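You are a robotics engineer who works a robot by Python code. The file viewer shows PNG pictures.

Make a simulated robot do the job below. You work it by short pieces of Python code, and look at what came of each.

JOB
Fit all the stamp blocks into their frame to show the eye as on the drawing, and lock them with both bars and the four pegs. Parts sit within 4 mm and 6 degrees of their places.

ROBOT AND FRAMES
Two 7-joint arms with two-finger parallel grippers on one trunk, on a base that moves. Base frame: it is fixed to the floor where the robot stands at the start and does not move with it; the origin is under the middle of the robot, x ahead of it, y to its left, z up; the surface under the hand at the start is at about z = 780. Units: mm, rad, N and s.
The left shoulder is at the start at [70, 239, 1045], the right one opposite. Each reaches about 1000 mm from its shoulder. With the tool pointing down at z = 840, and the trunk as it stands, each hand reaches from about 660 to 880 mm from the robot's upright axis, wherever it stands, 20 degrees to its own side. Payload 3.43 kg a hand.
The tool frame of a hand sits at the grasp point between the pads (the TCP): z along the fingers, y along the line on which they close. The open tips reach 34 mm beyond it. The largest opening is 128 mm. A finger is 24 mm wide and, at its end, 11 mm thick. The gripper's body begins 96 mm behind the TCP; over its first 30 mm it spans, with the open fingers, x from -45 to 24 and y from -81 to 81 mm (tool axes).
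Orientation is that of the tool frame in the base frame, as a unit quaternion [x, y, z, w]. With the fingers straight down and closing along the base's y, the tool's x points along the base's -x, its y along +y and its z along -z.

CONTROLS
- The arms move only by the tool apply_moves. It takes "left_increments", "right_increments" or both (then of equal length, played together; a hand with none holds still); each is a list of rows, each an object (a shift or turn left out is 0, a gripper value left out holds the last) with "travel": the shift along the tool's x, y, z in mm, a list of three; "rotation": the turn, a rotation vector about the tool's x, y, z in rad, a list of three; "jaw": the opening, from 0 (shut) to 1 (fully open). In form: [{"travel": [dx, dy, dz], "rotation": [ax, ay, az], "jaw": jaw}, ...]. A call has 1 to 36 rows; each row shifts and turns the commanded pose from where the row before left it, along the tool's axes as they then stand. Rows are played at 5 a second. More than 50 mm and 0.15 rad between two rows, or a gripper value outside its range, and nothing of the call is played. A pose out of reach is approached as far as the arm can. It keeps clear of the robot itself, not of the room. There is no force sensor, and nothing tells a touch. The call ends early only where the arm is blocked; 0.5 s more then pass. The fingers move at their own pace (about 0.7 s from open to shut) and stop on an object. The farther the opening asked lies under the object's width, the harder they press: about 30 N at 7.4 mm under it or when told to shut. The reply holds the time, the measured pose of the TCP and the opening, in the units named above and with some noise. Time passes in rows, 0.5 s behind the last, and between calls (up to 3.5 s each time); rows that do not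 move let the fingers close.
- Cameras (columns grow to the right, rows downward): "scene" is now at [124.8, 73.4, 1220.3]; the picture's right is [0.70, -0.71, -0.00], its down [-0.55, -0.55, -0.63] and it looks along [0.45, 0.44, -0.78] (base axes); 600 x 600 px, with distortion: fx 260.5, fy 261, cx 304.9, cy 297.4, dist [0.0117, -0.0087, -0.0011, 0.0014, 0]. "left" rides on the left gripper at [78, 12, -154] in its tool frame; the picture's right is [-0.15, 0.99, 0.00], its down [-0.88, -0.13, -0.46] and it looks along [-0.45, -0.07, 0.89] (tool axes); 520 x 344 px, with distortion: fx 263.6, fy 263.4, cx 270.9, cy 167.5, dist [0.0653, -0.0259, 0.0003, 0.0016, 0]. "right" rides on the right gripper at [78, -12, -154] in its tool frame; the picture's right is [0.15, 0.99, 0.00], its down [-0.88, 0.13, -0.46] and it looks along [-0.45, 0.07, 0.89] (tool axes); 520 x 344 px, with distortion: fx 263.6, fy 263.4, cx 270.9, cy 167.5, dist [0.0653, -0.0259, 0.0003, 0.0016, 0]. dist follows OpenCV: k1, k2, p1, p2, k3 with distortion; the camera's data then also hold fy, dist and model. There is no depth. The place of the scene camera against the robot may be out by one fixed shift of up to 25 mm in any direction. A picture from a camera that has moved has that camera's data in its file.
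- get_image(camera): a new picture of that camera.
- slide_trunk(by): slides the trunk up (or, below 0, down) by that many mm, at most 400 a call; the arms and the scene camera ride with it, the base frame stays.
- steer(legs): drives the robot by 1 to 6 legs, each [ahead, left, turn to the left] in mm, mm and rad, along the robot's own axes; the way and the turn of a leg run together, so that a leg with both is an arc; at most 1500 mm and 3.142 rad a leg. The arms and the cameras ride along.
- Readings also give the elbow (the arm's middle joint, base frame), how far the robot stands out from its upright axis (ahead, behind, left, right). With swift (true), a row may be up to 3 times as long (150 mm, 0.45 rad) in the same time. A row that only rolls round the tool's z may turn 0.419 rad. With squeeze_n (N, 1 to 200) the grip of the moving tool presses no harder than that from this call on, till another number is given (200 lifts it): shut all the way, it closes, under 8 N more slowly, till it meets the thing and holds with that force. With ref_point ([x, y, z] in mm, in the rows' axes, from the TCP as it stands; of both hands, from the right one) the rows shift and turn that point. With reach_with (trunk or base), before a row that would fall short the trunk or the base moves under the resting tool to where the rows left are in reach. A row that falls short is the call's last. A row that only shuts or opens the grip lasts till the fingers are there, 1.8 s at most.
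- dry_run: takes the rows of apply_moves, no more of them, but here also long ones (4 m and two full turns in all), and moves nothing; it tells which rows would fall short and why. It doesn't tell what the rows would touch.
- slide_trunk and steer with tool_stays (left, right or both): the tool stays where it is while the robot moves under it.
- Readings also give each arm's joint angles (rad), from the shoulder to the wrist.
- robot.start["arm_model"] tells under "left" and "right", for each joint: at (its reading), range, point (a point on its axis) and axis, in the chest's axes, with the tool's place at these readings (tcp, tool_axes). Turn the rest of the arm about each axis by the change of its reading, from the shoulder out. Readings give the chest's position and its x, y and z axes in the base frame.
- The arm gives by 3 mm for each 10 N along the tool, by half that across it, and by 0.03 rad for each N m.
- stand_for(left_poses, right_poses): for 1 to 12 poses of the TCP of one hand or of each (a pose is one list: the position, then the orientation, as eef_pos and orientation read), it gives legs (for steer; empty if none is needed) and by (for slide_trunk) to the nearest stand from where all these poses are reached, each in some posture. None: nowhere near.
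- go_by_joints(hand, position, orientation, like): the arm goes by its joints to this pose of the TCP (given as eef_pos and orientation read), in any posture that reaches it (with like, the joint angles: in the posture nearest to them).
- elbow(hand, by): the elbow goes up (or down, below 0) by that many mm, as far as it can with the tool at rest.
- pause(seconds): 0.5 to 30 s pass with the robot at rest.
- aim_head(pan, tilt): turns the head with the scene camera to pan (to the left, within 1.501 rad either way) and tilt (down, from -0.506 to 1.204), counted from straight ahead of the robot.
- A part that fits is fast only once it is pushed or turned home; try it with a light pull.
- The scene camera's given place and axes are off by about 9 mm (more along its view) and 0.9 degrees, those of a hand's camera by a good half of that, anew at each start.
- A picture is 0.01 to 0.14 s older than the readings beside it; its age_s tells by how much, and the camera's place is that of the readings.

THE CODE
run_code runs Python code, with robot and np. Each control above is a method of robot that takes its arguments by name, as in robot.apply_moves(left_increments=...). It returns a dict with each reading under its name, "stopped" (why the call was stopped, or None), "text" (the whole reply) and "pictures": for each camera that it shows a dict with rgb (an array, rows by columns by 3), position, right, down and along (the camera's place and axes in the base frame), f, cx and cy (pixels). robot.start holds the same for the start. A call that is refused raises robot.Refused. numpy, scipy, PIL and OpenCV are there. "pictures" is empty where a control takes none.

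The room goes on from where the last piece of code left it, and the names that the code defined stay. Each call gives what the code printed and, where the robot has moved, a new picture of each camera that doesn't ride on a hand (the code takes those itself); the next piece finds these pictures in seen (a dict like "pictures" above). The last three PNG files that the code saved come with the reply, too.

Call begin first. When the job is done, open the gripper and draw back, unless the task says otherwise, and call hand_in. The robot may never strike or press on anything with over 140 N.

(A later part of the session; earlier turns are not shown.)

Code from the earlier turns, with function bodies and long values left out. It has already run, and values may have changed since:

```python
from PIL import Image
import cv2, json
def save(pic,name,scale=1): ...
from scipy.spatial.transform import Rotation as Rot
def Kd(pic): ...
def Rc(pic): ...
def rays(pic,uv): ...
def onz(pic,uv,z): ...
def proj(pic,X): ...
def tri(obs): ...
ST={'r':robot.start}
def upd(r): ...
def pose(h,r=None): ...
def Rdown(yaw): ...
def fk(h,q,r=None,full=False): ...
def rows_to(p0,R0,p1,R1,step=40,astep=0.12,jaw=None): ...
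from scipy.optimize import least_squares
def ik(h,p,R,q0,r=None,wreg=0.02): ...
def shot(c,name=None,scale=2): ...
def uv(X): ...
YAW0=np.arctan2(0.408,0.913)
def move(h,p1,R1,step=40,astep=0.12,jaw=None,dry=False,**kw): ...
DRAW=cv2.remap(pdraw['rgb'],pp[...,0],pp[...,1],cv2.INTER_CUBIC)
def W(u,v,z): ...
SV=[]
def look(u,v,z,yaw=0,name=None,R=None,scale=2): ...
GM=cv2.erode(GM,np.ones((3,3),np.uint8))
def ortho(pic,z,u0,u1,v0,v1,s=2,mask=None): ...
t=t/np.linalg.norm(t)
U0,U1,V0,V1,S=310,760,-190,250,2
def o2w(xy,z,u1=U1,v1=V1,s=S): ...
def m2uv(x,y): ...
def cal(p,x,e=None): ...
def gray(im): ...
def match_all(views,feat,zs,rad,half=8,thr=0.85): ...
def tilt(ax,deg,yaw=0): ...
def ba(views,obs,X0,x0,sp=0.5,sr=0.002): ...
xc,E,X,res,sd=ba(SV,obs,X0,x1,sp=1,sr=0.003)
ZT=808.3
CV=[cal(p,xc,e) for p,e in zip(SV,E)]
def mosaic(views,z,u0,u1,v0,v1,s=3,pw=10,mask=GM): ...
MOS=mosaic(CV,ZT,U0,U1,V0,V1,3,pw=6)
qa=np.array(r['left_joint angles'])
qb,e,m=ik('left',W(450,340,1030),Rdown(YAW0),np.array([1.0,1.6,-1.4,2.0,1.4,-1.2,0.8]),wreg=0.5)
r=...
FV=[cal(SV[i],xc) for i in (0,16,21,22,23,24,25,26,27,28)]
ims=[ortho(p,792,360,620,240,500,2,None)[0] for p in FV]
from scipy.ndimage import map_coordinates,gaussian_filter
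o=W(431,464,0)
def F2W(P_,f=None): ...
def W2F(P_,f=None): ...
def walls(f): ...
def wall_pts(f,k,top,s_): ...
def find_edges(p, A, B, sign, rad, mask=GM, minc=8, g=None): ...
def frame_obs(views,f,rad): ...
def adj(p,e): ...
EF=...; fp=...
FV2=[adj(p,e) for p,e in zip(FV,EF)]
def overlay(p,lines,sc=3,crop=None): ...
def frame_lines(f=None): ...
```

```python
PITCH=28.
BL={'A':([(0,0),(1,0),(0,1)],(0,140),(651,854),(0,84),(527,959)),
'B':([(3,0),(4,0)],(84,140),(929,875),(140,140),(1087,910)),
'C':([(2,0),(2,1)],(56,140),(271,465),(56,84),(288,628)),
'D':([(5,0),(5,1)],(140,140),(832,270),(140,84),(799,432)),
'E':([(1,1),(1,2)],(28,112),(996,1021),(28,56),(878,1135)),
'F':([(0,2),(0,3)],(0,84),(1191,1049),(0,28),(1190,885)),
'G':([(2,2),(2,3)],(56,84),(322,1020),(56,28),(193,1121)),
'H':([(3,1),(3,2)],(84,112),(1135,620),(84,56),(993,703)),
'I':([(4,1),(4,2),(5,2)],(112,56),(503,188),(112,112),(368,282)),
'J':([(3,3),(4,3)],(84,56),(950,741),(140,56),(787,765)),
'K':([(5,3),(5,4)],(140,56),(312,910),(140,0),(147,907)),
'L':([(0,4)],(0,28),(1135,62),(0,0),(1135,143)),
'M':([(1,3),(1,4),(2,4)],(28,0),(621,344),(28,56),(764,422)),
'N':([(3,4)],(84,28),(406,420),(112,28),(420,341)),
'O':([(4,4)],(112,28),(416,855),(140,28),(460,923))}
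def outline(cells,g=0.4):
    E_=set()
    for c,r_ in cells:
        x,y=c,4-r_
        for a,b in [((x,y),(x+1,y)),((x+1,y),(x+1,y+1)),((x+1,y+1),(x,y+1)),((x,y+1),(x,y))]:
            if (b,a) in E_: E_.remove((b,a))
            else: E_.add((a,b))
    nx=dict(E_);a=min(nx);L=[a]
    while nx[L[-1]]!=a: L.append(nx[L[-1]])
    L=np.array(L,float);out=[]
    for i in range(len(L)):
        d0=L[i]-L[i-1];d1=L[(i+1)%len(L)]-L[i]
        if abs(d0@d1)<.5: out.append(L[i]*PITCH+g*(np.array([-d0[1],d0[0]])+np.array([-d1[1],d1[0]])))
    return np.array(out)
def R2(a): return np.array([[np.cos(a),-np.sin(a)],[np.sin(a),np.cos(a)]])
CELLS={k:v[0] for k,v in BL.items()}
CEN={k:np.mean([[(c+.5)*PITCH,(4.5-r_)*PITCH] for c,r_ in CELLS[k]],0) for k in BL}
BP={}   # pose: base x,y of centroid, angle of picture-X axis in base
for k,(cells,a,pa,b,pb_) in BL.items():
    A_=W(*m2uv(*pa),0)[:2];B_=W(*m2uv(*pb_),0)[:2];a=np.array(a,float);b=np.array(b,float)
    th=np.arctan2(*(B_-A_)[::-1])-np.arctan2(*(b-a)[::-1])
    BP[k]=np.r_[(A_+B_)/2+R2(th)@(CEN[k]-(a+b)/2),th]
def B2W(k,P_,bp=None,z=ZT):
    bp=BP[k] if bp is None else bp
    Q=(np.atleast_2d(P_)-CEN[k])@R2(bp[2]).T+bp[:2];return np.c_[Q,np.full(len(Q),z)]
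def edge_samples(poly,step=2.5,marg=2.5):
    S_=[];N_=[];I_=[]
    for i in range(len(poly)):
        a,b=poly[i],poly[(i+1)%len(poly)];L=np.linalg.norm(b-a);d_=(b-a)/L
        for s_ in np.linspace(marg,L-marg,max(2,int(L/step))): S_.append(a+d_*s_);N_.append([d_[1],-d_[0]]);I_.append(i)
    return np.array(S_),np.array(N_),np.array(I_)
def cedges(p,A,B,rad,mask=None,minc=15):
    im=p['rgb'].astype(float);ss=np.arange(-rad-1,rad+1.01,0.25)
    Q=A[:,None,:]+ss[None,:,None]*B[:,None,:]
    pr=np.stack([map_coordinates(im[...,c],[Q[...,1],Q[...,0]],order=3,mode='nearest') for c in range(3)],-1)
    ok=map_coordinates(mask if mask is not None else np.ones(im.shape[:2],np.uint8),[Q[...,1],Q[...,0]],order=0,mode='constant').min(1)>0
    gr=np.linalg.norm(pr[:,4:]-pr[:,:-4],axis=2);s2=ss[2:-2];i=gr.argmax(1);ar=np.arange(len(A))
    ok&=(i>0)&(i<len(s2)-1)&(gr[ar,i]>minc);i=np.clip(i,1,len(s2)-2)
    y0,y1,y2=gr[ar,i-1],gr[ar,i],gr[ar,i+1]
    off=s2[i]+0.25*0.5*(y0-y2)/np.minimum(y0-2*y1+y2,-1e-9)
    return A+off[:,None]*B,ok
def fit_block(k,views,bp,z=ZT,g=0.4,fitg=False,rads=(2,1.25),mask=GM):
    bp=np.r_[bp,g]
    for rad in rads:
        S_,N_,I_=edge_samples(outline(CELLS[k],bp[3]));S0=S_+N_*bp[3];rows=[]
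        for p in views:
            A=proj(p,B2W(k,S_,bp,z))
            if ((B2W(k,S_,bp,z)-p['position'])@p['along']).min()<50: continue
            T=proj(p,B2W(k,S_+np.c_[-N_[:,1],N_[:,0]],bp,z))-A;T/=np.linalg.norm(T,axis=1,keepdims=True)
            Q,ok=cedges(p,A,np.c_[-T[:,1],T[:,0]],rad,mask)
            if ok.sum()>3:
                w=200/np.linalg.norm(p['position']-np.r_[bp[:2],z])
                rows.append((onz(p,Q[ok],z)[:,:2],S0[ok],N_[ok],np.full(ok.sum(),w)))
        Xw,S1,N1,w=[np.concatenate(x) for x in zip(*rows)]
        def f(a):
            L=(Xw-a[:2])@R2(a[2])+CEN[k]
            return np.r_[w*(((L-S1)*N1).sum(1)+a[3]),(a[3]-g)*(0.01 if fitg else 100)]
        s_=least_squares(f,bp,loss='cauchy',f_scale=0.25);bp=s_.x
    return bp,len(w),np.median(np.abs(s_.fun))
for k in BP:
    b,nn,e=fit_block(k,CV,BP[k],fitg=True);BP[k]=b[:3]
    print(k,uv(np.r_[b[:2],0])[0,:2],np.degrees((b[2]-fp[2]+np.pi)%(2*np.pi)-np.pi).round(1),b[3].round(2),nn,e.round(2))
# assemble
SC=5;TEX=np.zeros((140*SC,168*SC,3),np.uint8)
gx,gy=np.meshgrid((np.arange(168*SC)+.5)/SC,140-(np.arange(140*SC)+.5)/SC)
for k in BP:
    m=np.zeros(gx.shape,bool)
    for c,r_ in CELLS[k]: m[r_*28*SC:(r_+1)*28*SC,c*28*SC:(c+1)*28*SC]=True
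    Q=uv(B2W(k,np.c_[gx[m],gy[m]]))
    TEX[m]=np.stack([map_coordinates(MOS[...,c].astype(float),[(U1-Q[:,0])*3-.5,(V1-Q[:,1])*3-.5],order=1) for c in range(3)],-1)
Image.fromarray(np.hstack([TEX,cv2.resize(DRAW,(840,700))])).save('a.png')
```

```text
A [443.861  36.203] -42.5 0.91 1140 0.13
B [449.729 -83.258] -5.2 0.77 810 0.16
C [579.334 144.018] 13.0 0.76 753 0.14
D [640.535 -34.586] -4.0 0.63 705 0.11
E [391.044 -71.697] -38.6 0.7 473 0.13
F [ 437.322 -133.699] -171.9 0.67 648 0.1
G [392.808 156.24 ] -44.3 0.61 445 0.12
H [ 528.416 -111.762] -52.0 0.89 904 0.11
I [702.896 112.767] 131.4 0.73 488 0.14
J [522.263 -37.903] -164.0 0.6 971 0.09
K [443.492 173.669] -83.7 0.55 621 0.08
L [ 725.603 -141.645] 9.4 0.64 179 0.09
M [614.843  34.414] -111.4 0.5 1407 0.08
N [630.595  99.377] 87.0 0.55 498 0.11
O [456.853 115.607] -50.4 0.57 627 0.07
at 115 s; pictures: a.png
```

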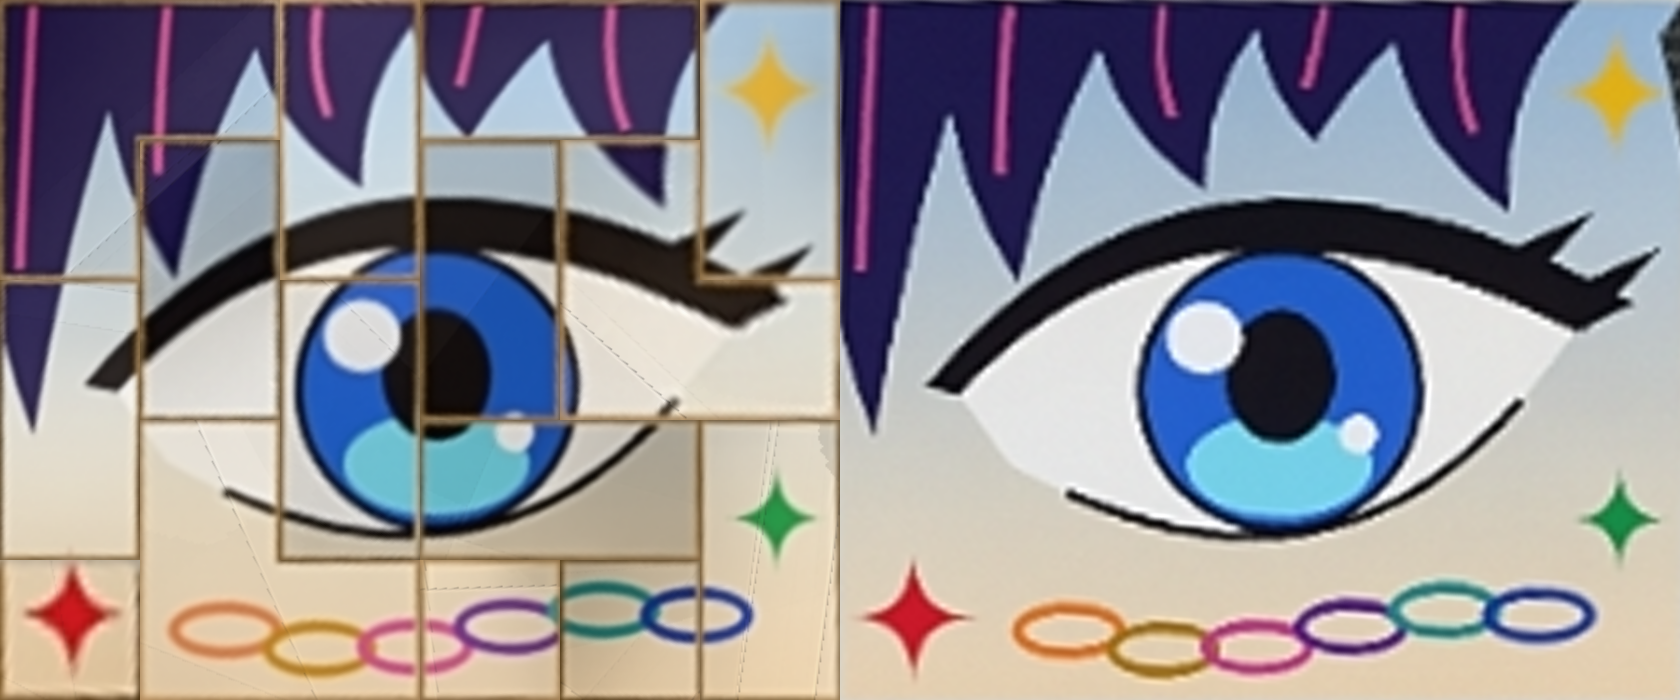

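```python
def crop_at(p,X,r=40,sc=6,lines=()):
    c=proj(p,X)[0];x0,y0=int(c[0])-r,int(c[1])-r
    im=cv2.warpAffine(p['rgb'],np.float32([[1/sc,0,x0+.5/sc-.5],[0,1/sc,y0+.5/sc-.5]]),(2*r*sc,2*r*sc),flags=cv2.INTER_CUBIC|cv2.WARP_INVERSE_MAP)
    for L,col in lines:
        L=np.array(L,float)
        if len(L)<12: L=np.vstack([np.linspace(L[i],L[i+1],6) for i in range(len(L)-1)])
        q=(proj(p,L)-[x0,y0]+.5)*sc-.5
        cv2.polylines(im,[np.int32(np.round(q*16))],False,col,1,cv2.LINE_AA,4)
    return im
def prism(P2,z0,z1,col=(255,0,0),vert=True):
    P2=np.array(P2)[:,:2];C_=np.vstack([P2,P2[:1]])
    L=[(np.c_[C_,np.full(len(C_),z0)],(0,255,0)),(np.c_[C_,np.full(len(C_),z1)],col)]
    if vert: L+=[(np.array([[*q,z0],[*q,z1]]),col) for q in P2]
    return L
def tile(ims,nc):
    ims=list(ims)
    while len(ims)%nc: ims.append(np.zeros_like(ims[0]))
    return np.vstack([np.hstack(ims[i:i+nc]) for i in range(0,len(ims),nc)])
pegc=W(632,-100,800)
ims=[crop_at(CV[i],pegc,50,5) for i in (2,4,5,7,8,10,11,18,17)]
Image.fromarray(tile(ims,3)).save('a.png')
FVa=dict(zip((0,16,21,22,23,24,25,26,27,28),FV2))
ims=[]
for k,p in [('K',FVa[22]),('C',FVa[22]),('C',FVa[27]),('K',CV[0]),('J',CV[1]),('M',CV[7])]:
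    ims.append(crop_at(p,np.r_[BP[k][:2],798],45,6,prism(B2W(k,outline(CELLS[k],0.25)),784.3,ZT)))
Image.fromarray(tile(ims,3)).save('b.png')
```

```text
at 115 s; pictures: a.png, b.png
```

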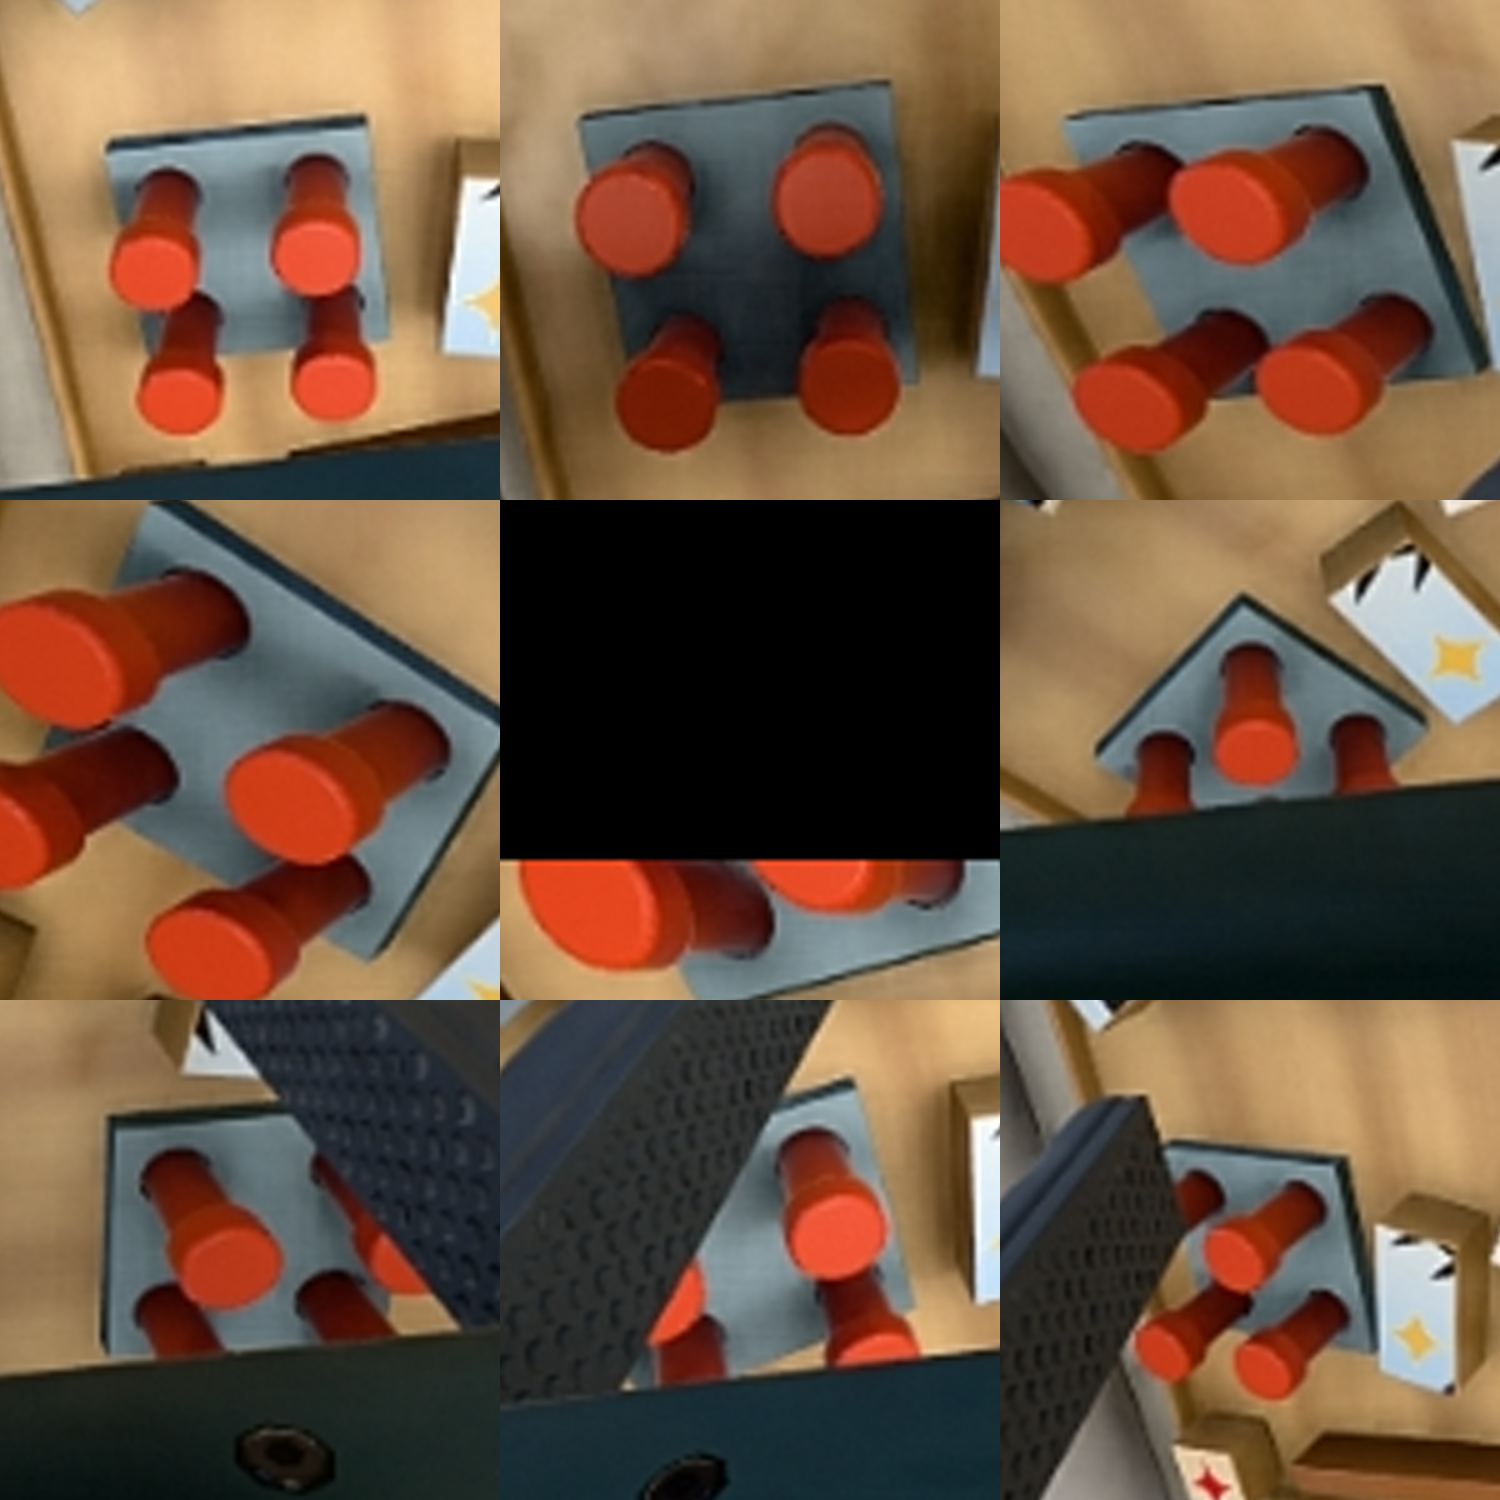

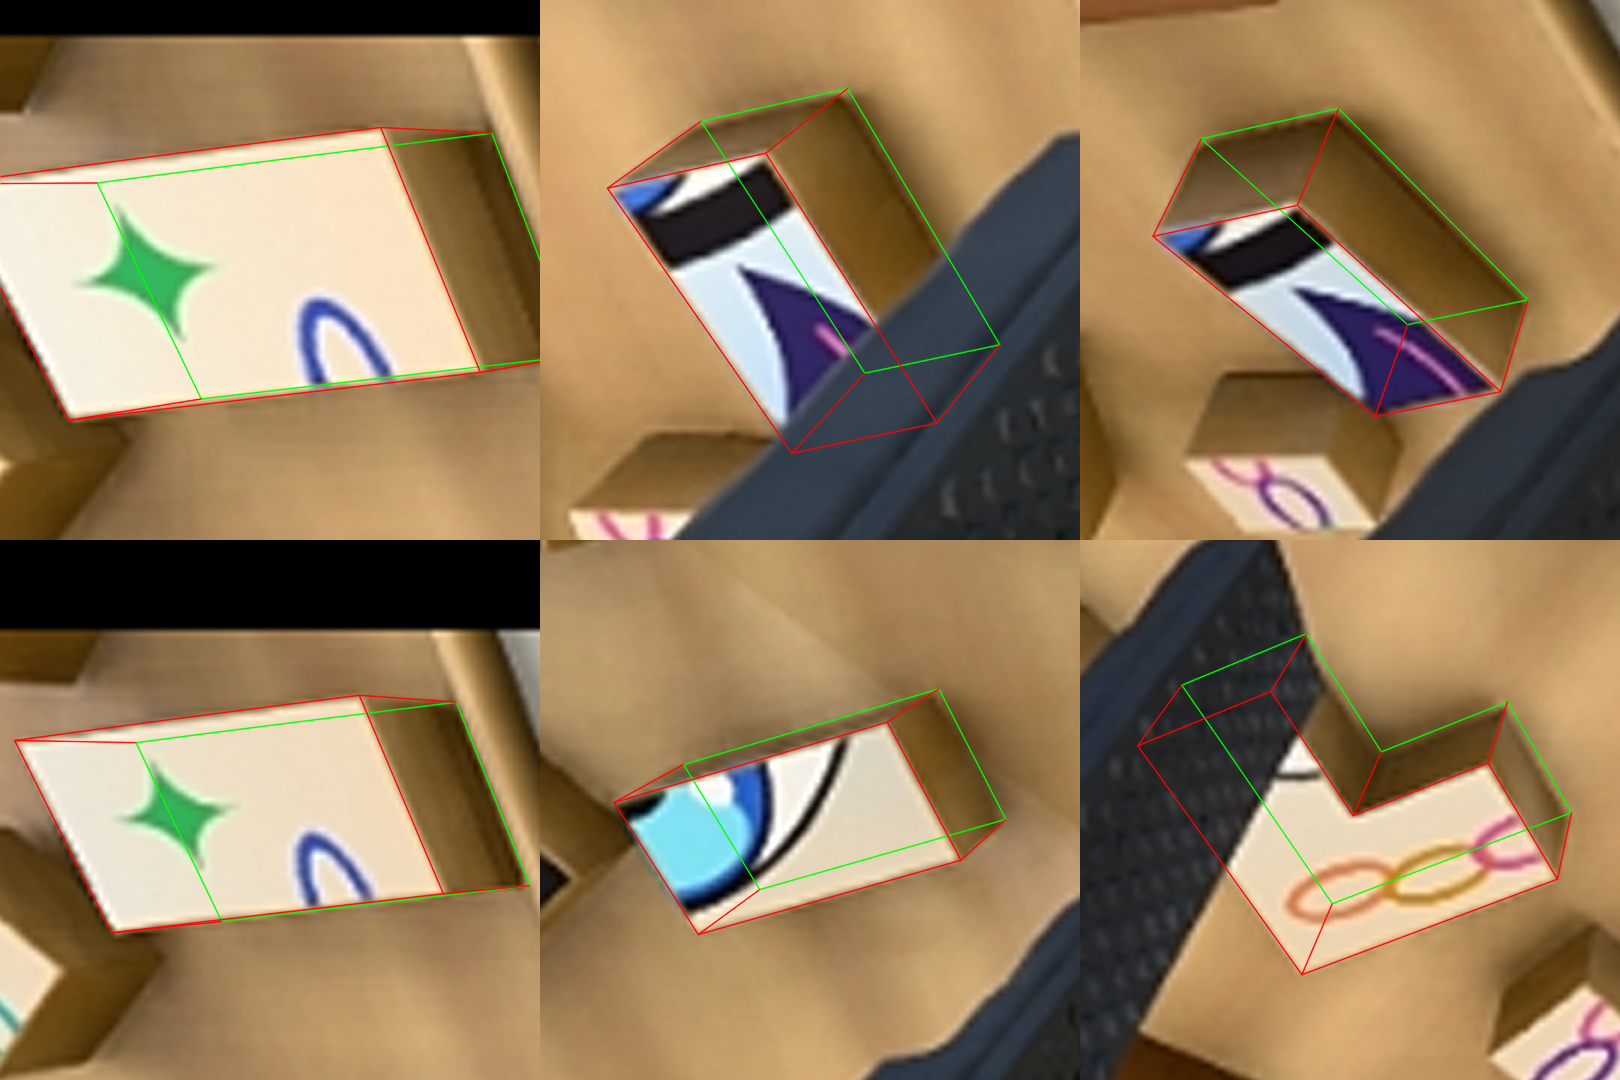

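```python
def uncrop(p,X,xy,r=50,sc=5):
    c=proj(p,X)[0];x0,y0=int(c[0])-r,int(c[1])-r
    return ((xy[0]%(2*r*sc)+.5)/sc-.5+x0,(xy[1]%(2*r*sc)+.5)/sc-.5+y0)
pk={'nr':[(2,(155,272)),(4,(631,223)),(5,(1038,232)),(7,(55,672))],
    'nl':[(2,(315,257)),(4,(827,204)),(5,(1229,214)),(7,(293,812))],
    'fr':[(2,(180,398)),(4,(667,404)),(5,(1128,408))],
    'fl':[(2,(334,386)),(4,(849,387)),(5,(1313,391)),(7,(210,954))]}
PEG={}
for k,L in pk.items():
    X,e=tri([(CV[i],uncrop(CV[i],pegc,xy)) for i,xy in L]);PEG[k]=X;print(k,uv(X),np.round(e,2))
for L in [[(2,(367,126)),(4,(889,85)),(5,(1369,88))],[(2,(107,156)),(4,(580,121)),(5,(1064,122))],[(2,(391,338)),(4,(917,381)),(5,(1472,371))]]:
    X,e=tri([(CV[i],uncrop(CV[i],pegc,xy)) for i,xy in L]);print('stand',uv(X),np.round(e,2))
def circ(c,r_,z): a=np.linspace(0,2*np.pi,40);return np.c_[c[0]+r_*np.cos(a),c[1]+r_*np.sin(a),np.full(40,z)]
zt=np.mean([x[2] for x in PEG.values()])
L=[]
for k,X in PEG.items(): L+=[(circ(X,9.5,zt),(0,255,0)),(circ(X,9.5,zt-12),(0,255,255)),(circ(X,7.5,790),(255,255,0))]
Image.fromarray(tile([crop_at(CV[i],pegc,50,8,L) for i in (5,7)],2)).save('a.png')
# frame-aligned ortho
def fortho(p,z,x0=-15,x1=215,y0=-15,y1=185,s=4,mask=None):
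    gx,gy=np.meshgrid(x0+(np.arange(int((x1-x0)*s))+.5)/s,y1-(np.arange(int((y1-y0)*s))+.5)/s)
    X=F2W(np.c_[gx.ravel(),gy.ravel(),np.full(gx.size,z)])
    c=(X-p['position'])@Rc(p);ok=(c[:,2]>20)&(np.hypot(c[:,0],c[:,1])<1.45*c[:,2])
    pp=proj(p,X);pp[~ok]=-10;pp=pp.reshape(gx.shape+(2,)).astype(np.float32)
    im=cv2.remap(p['rgb'],pp[...,0],pp[...,1],cv2.INTER_CUBIC)
    if mask is None: return im
    return im,cv2.remap(mask,pp[...,0],pp[...,1],cv2.INTER_NEAREST)
ims=[]
for hx,hy in [(34,162),(135,162),(190,114),(190,28)]:
    for i in (22,24,27,28):
        im=fortho(FVa[i],fp[6],hx-14,hx+14,hy-14,hy+14,12);cv2.circle(im,(168,168),96,(255,0,0),1,cv2.LINE_AA);ims.append(im)
Image.fromarray(tile(ims,4)).save('b.png')
```

```text
nr [[ 614.751 -119.589  829.397]] [0.22 0.38 0.3  0.7 ]
nl [[616.039 -79.984 829.398]] [0.43 0.02 0.11 0.67]
fr [[ 654.234 -121.252  828.985]] [0.27 0.22 0.5 ]
fl [[656.016 -81.603 828.277]] [0.15 0.32 0.34 0.66]
stand [[601.249 -64.892 791.53 ]] [0.33 0.23 0.44]
stand [[ 599.819 -133.846  792.334]] [0.46 0.38 0.47]
stand [[669.318 -67.081 793.659]] [0.25 0.3  0.16]
at 115 s; pictures: a.png, b.png
```

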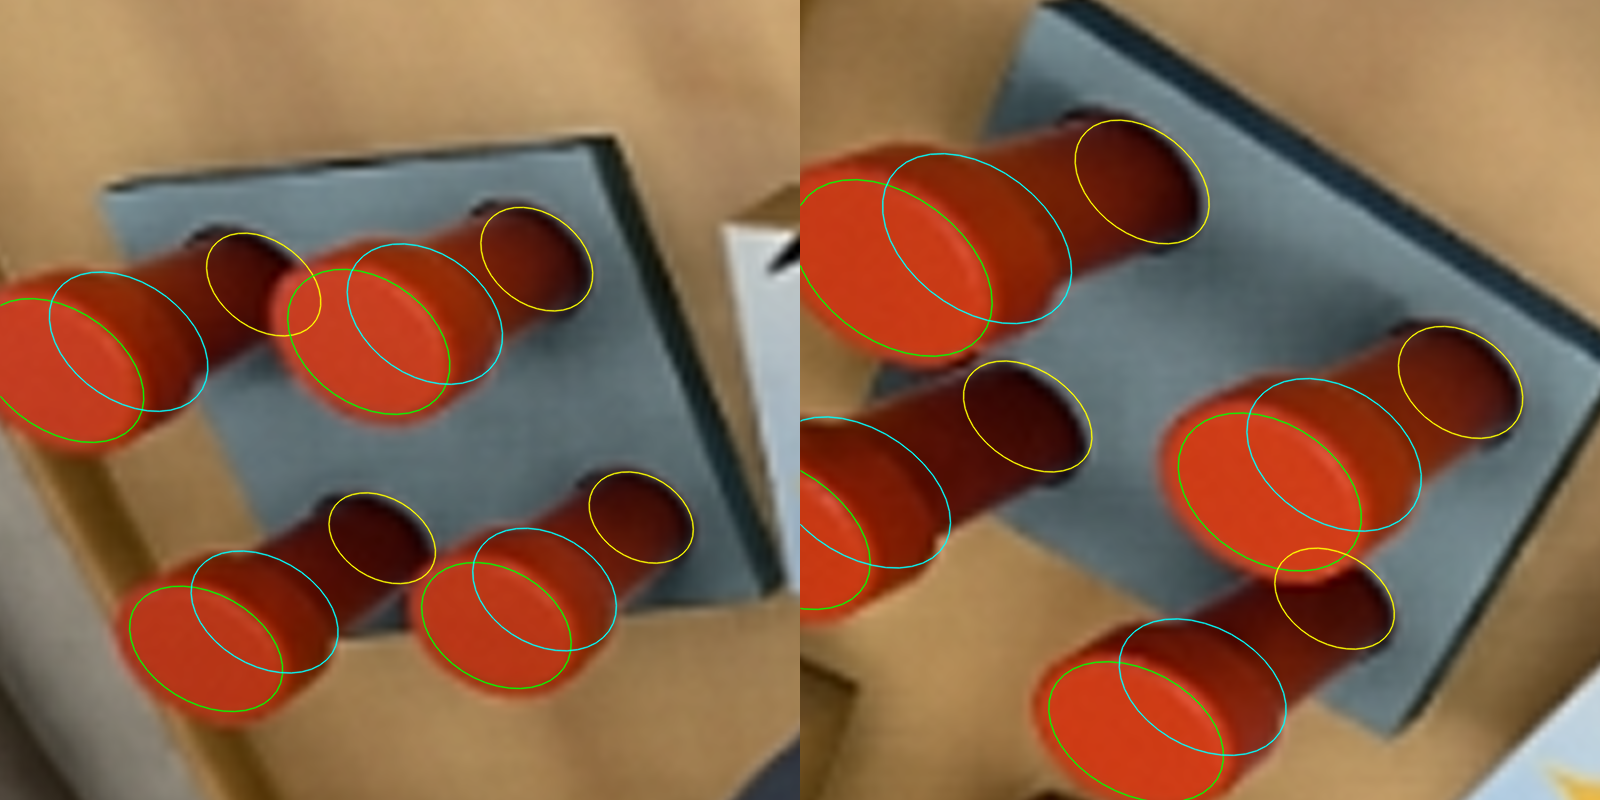

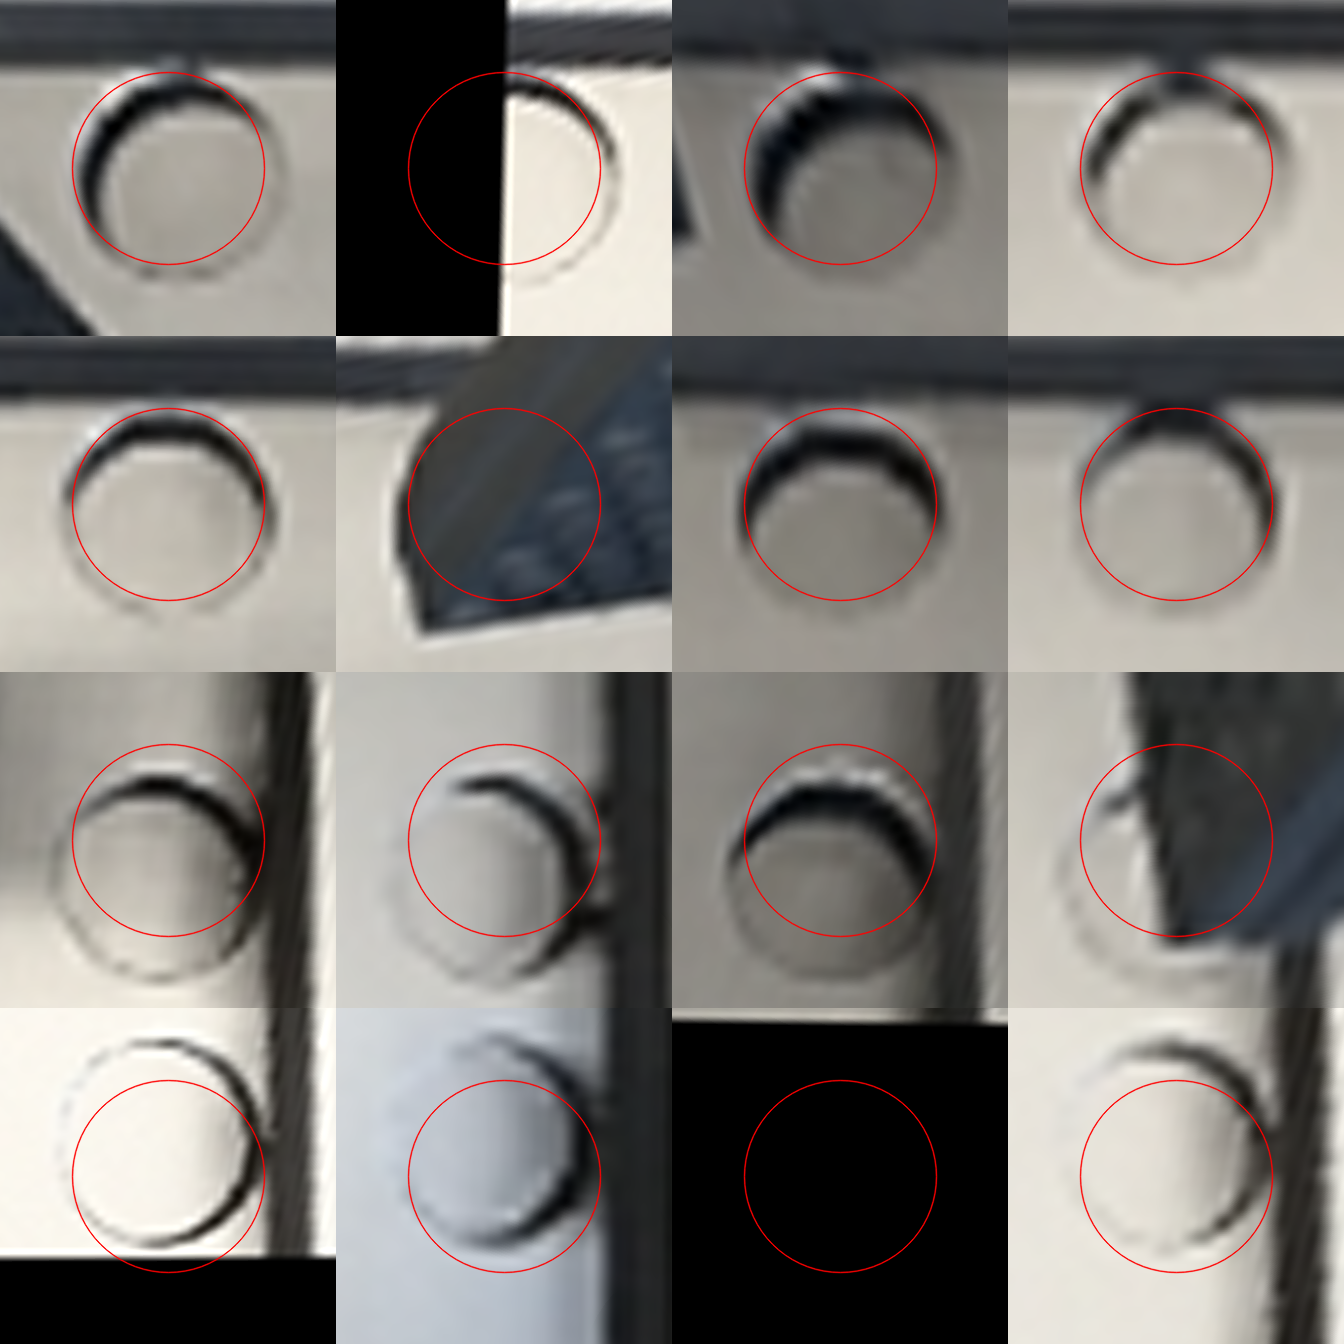

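```python
HOLE={'T1':(34.9,161.2),'T2':(135.0,161.2),'R1':(189.2,30.8),'R2':(189.2,111.0)}
def rect(c,a,L,w): return np.array([[-L/2,-w/2],[L/2,-w/2],[L/2,w/2],[-L/2,w/2]])@R2(a).T+c[:2]
def fit_rect(views,b,fixz=False,rads=(2.5,1.5,1.25),mask=GM,fixdim=False):
    # b: x,y,ang,L,w,z
    b=np.array(b,float);b0=b.copy()
    for rad in rads:
        un=np.array([[-.5,-.5],[.5,-.5],[.5,.5],[-.5,.5]])
        S_,N_,I_=edge_samples(un*b[3:5],3,2.5);Su=S_/b[3:5];O=[]
        def pts(b,Su): return np.c_[(Su*b[3:5])@R2(b[2]).T+b[:2],np.full(len(Su),b[5])]
        for p in views:
            X=pts(b,Su)
            if ((X-p['position'])@p['along']).min()<50: continue
            A=proj(p,X);T=proj(p,pts(b,Su+np.c_[-N_[:,1],N_[:,0]]/b[3:5]))-A;T/=np.linalg.norm(T,axis=1,keepdims=True);N=np.c_[-T[:,1],T[:,0]]
            Q,ok=cedges(p,A,N,rad,mask,minc=8)
            if ok.sum()>3: O.append((p,Su[ok],Q[ok],N[ok]))
        def f(a): return np.r_[np.concatenate([((proj(p,pts(a,Su_))-Q)*N).sum(1) for p,Su_,Q,N in O]),(a[5]-b0[5])*(100 if fixz else .01),(a[3:5]-b0[3:5])*(100 if fixdim else .01)]
        s_=least_squares(f,b,loss='cauchy',f_scale=0.3,x_scale=[1,1,.01,1,1,1]);b=s_.x
    return b,len(s_.fun),np.median(np.abs(s_.fun))
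Image.fromarray(tile([crop_at(p,W(510,180,800),45,6) for p in (FVa[22],FVa[27],CV[1])]+[crop_at(p,W(700,60,800),45,6) for p in (CV[5],CV[15],CV[17])],3)).save('a.png')
BAR={}
for k,a,b in [('S',(226,760),(640,773)),('Lg',(563,179),(1060,126))]:
    A_=W(*m2uv(*a),0)[:2];B_=W(*m2uv(*b),0)[:2]
    b0=np.r_[(A_+B_)/2,np.arctan2(*(B_-A_)[::-1]),np.linalg.norm(B_-A_),11,808]
    BAR[k],nn,e=fit_rect(CV,b0);print(k,BAR[k],uv(BAR[k][[0,1,5]]),nn,e)
def barlines(b,z0=784.3): return prism(rect(b[:2],b[2],b[3],b[4]),z0,b[5])
Image.fromarray(tile([crop_at(p,W(510,180,800),45,6,barlines(BAR['S'])) for p in (FVa[22],FVa[27],CV[1])]+[crop_at(p,W(700,60,800),45,6,barlines(BAR['Lg'])) for p in (CV[5],CV[15],CV[17])],3)).save('b.png')
```

```text
S [417.389 303.697  -1.182 138.929  11.299 806.162] [[504.976 106.979 806.162]] 1569 0.20629601461142982
Lg [657.489 271.126  -1.045 167.385  11.398 805.591] [[710.895 -20.717 805.591]] 935 0.13493885701470051
at 115 s; pictures: a.png, b.png
```

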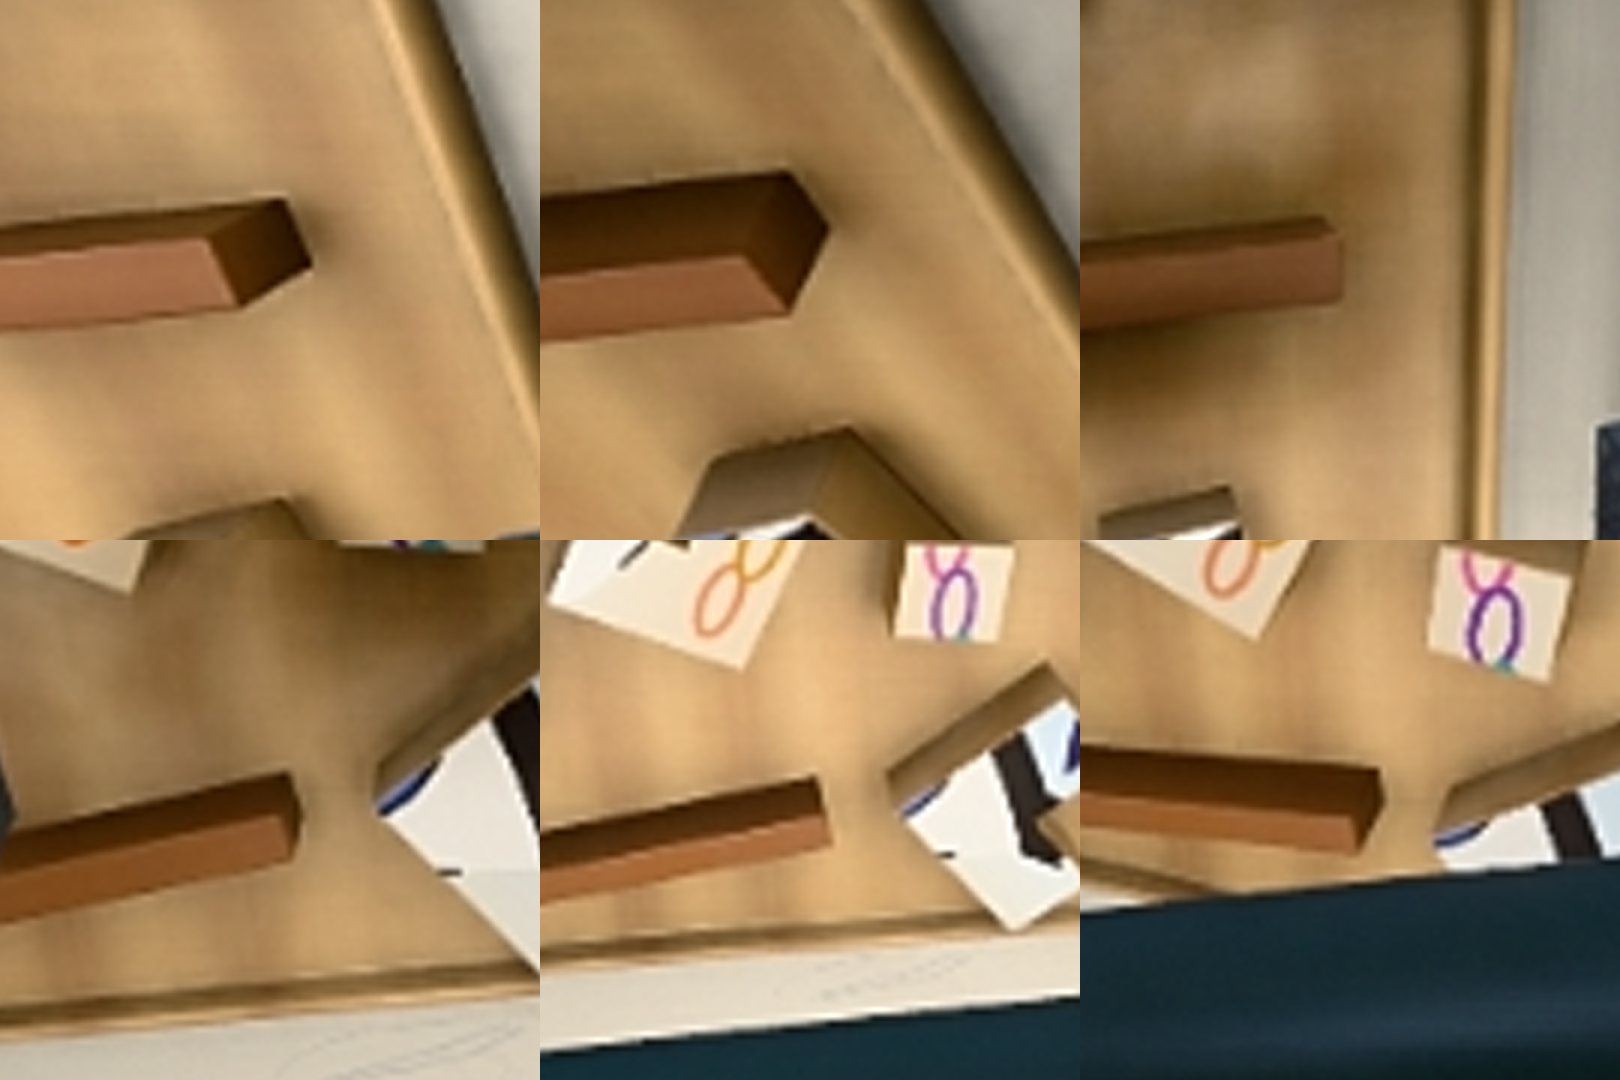

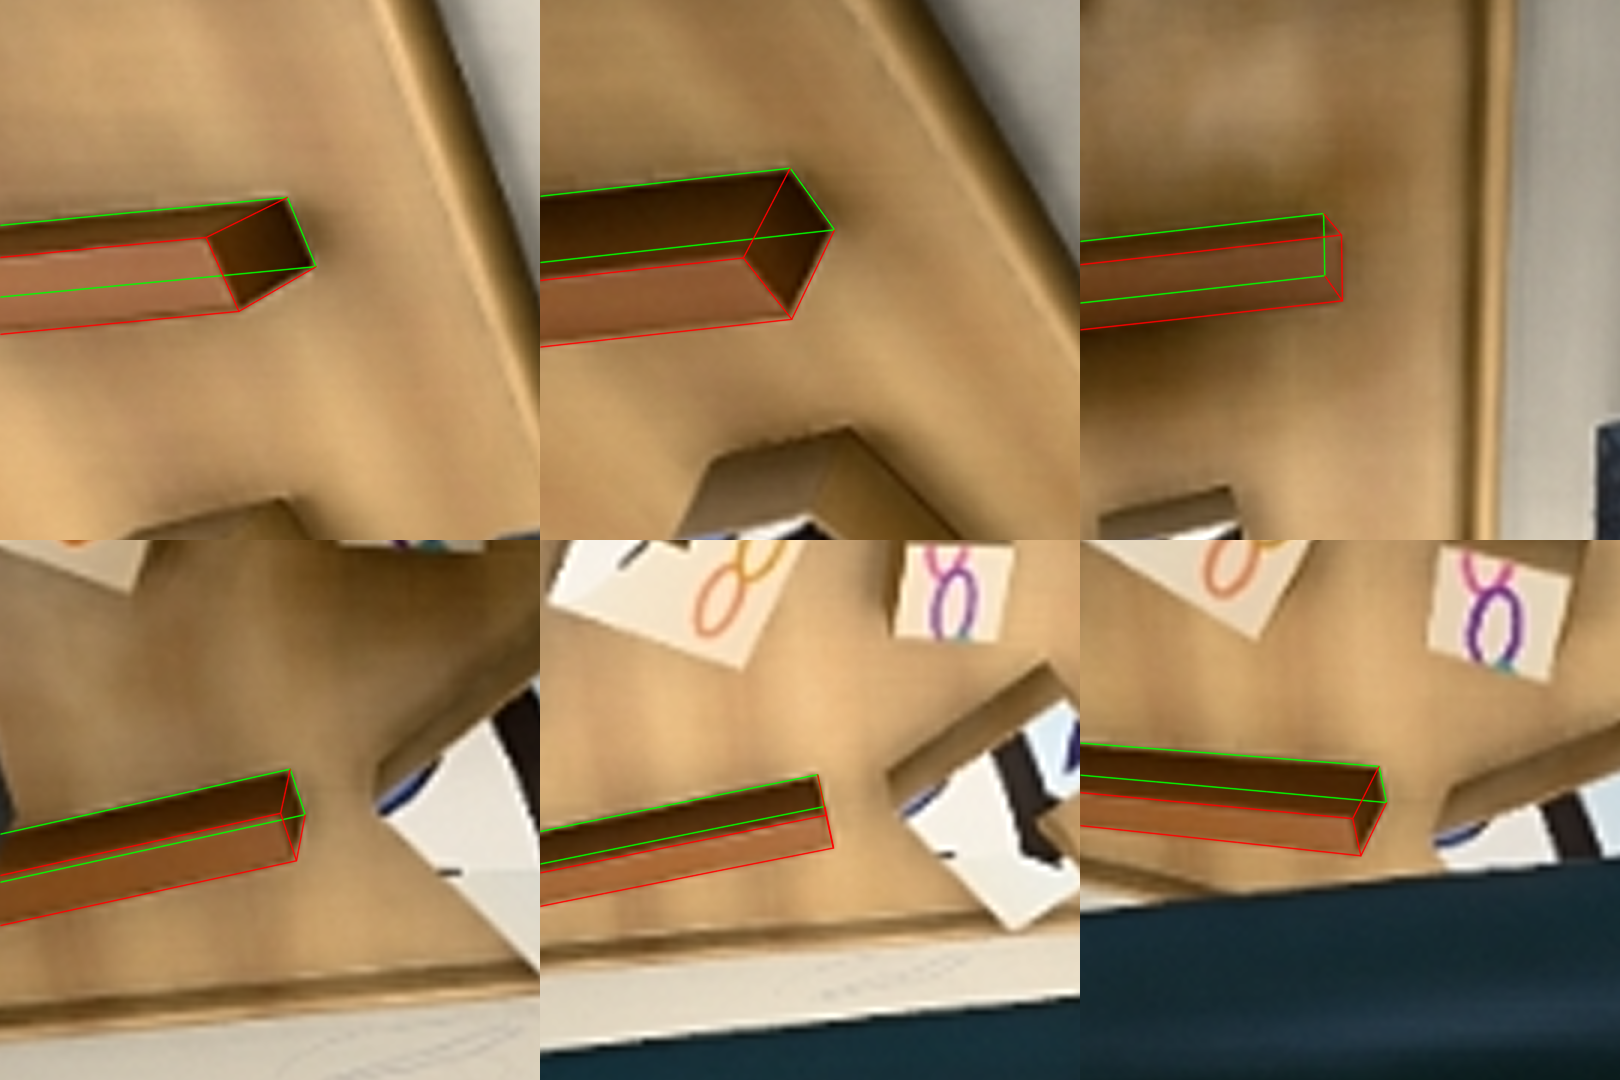

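```python
Rp=tilt(t,-50)
a=look(520,100,1200,R=Rp,name='a.png')
b=look(540,60,1060,R=Rp,name='b.png')
c=shot('right','c.png')
```

```text
29 [ 483.158  232.397 1105.5  ] [0.871, 1.644, -0.876, 2.519, 1.208, -1.436, 1.346] [22.7, 608.2, 1341.5]
30 [ 484.866  228.129 1106.1  ] [0.869, 1.634, -0.876, 2.519, 1.194, -1.438, 1.354] [24.3, 607.7, 1334.8]
at 118 s; pictures: scene, a.png, b.png, c.png
```

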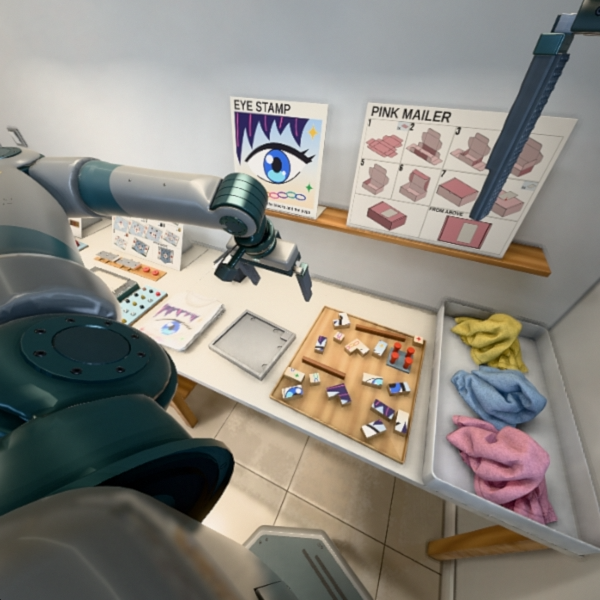

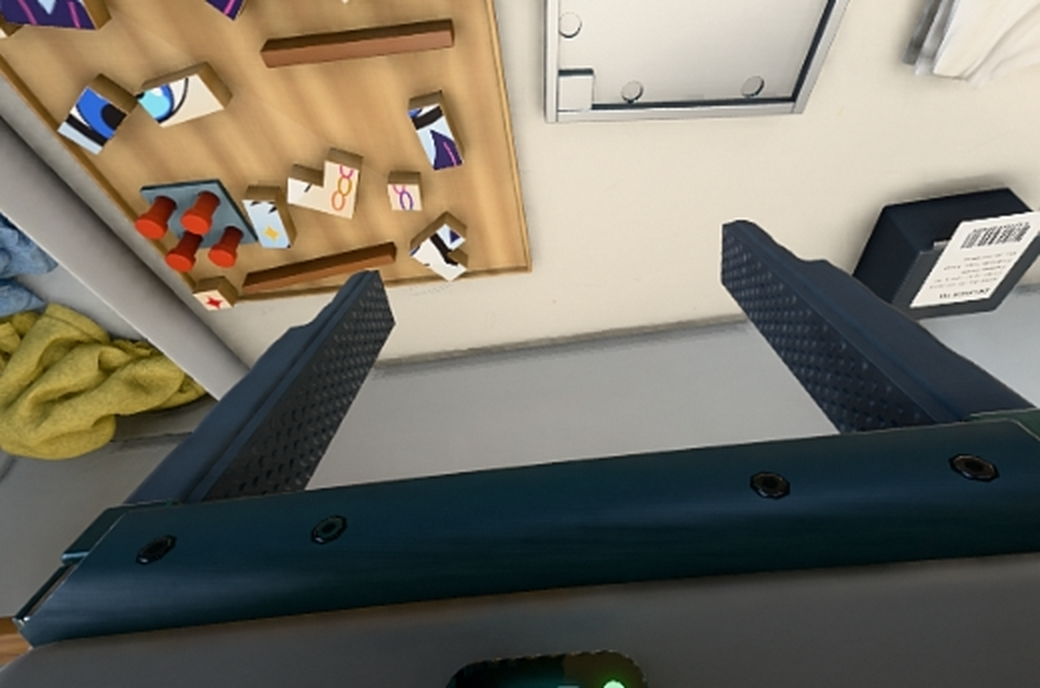

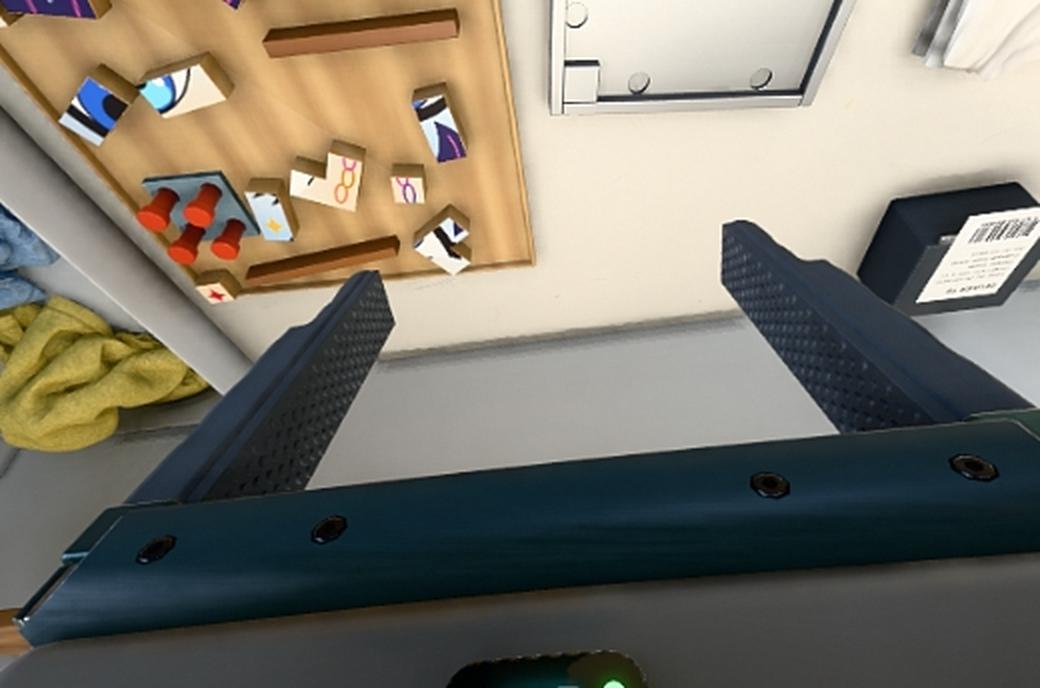

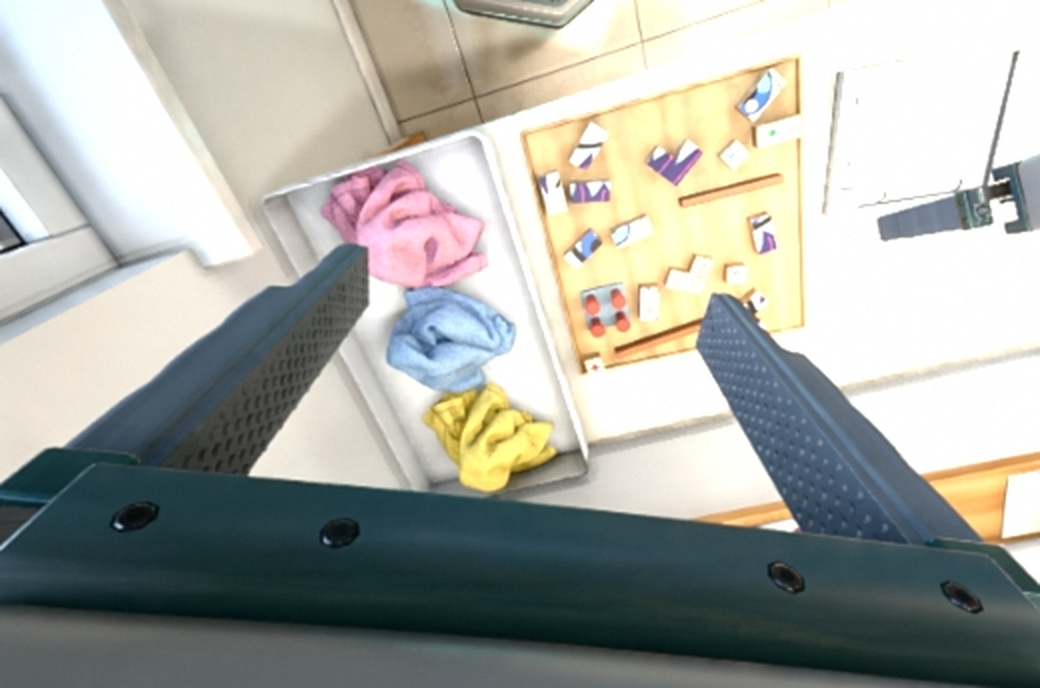

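```python
STD=set(robot.start.keys())
class Short(Exception): pass
def play(rows,h='left',**kw):
    while rows:
        r=upd(robot.apply_moves(**{h+'_increments':rows[:36]},**kw));rows=rows[36:]
        ex={k:v for k,v in r.items() if k not in STD and 'allow' not in k}
        if r['stopped'] or ex:
            print('NOTE',r['stopped'],ex)
            if r['stopped'] or any('short' in k for k in ex): raise Short(r['text'])
    return r
def move(h,p1,R1,step=40,astep=0.12,jaw=None,dry=False,**kw):
    p0,R0=pose(h)
    rows=rows_to(p0,R0,np.array(p1,float),R1,step,astep,jaw)
    if dry: return robot.dry_run(**{h+'_increments':rows[:36]})
    r=play(rows,h,**kw)
    if np.linalg.norm(pose(h)[0]-p1)>10: raise Short(r['text'])
    return r
print(ST['r'].keys())
move('left',W(600,330,1100),tilt(t,-25))
a=look(630,400,1230,R=Rp,name='a.png')
b=look(640,380,1100,R=Rp,name='b.png')
```

```text
dict_keys(['stopped', 'text', 'time', 'left_eef_pos', 'left_orientation', 'left_gripper_width', 'left_joint angles', 'left_elbow', 'right_eef_pos', 'right_orientation', 'right_gripper_width', 'right_joint angles', 'right_elbow', 'trunk travel left (down, up)', 'robot x, y, heading', 'stands out', 'chest position', 'chest axes', 'head pan, tilt', 'pictures'])
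31 [ 625.7    401.122 1228.1  ] [1.054, 1.958, -1.073, 2.143, 1.056, -0.834, 0.942] [-96.6, 587.0, 1406.1]
32 [ 640.01  377.75 1101.3 ] [1.038, 1.826, -1.381, 2.135, 0.59, -0.731, 1.306] [-50.8, 599.1, 1369.8]
at 123 s; pictures: scene, a.png, b.png
```

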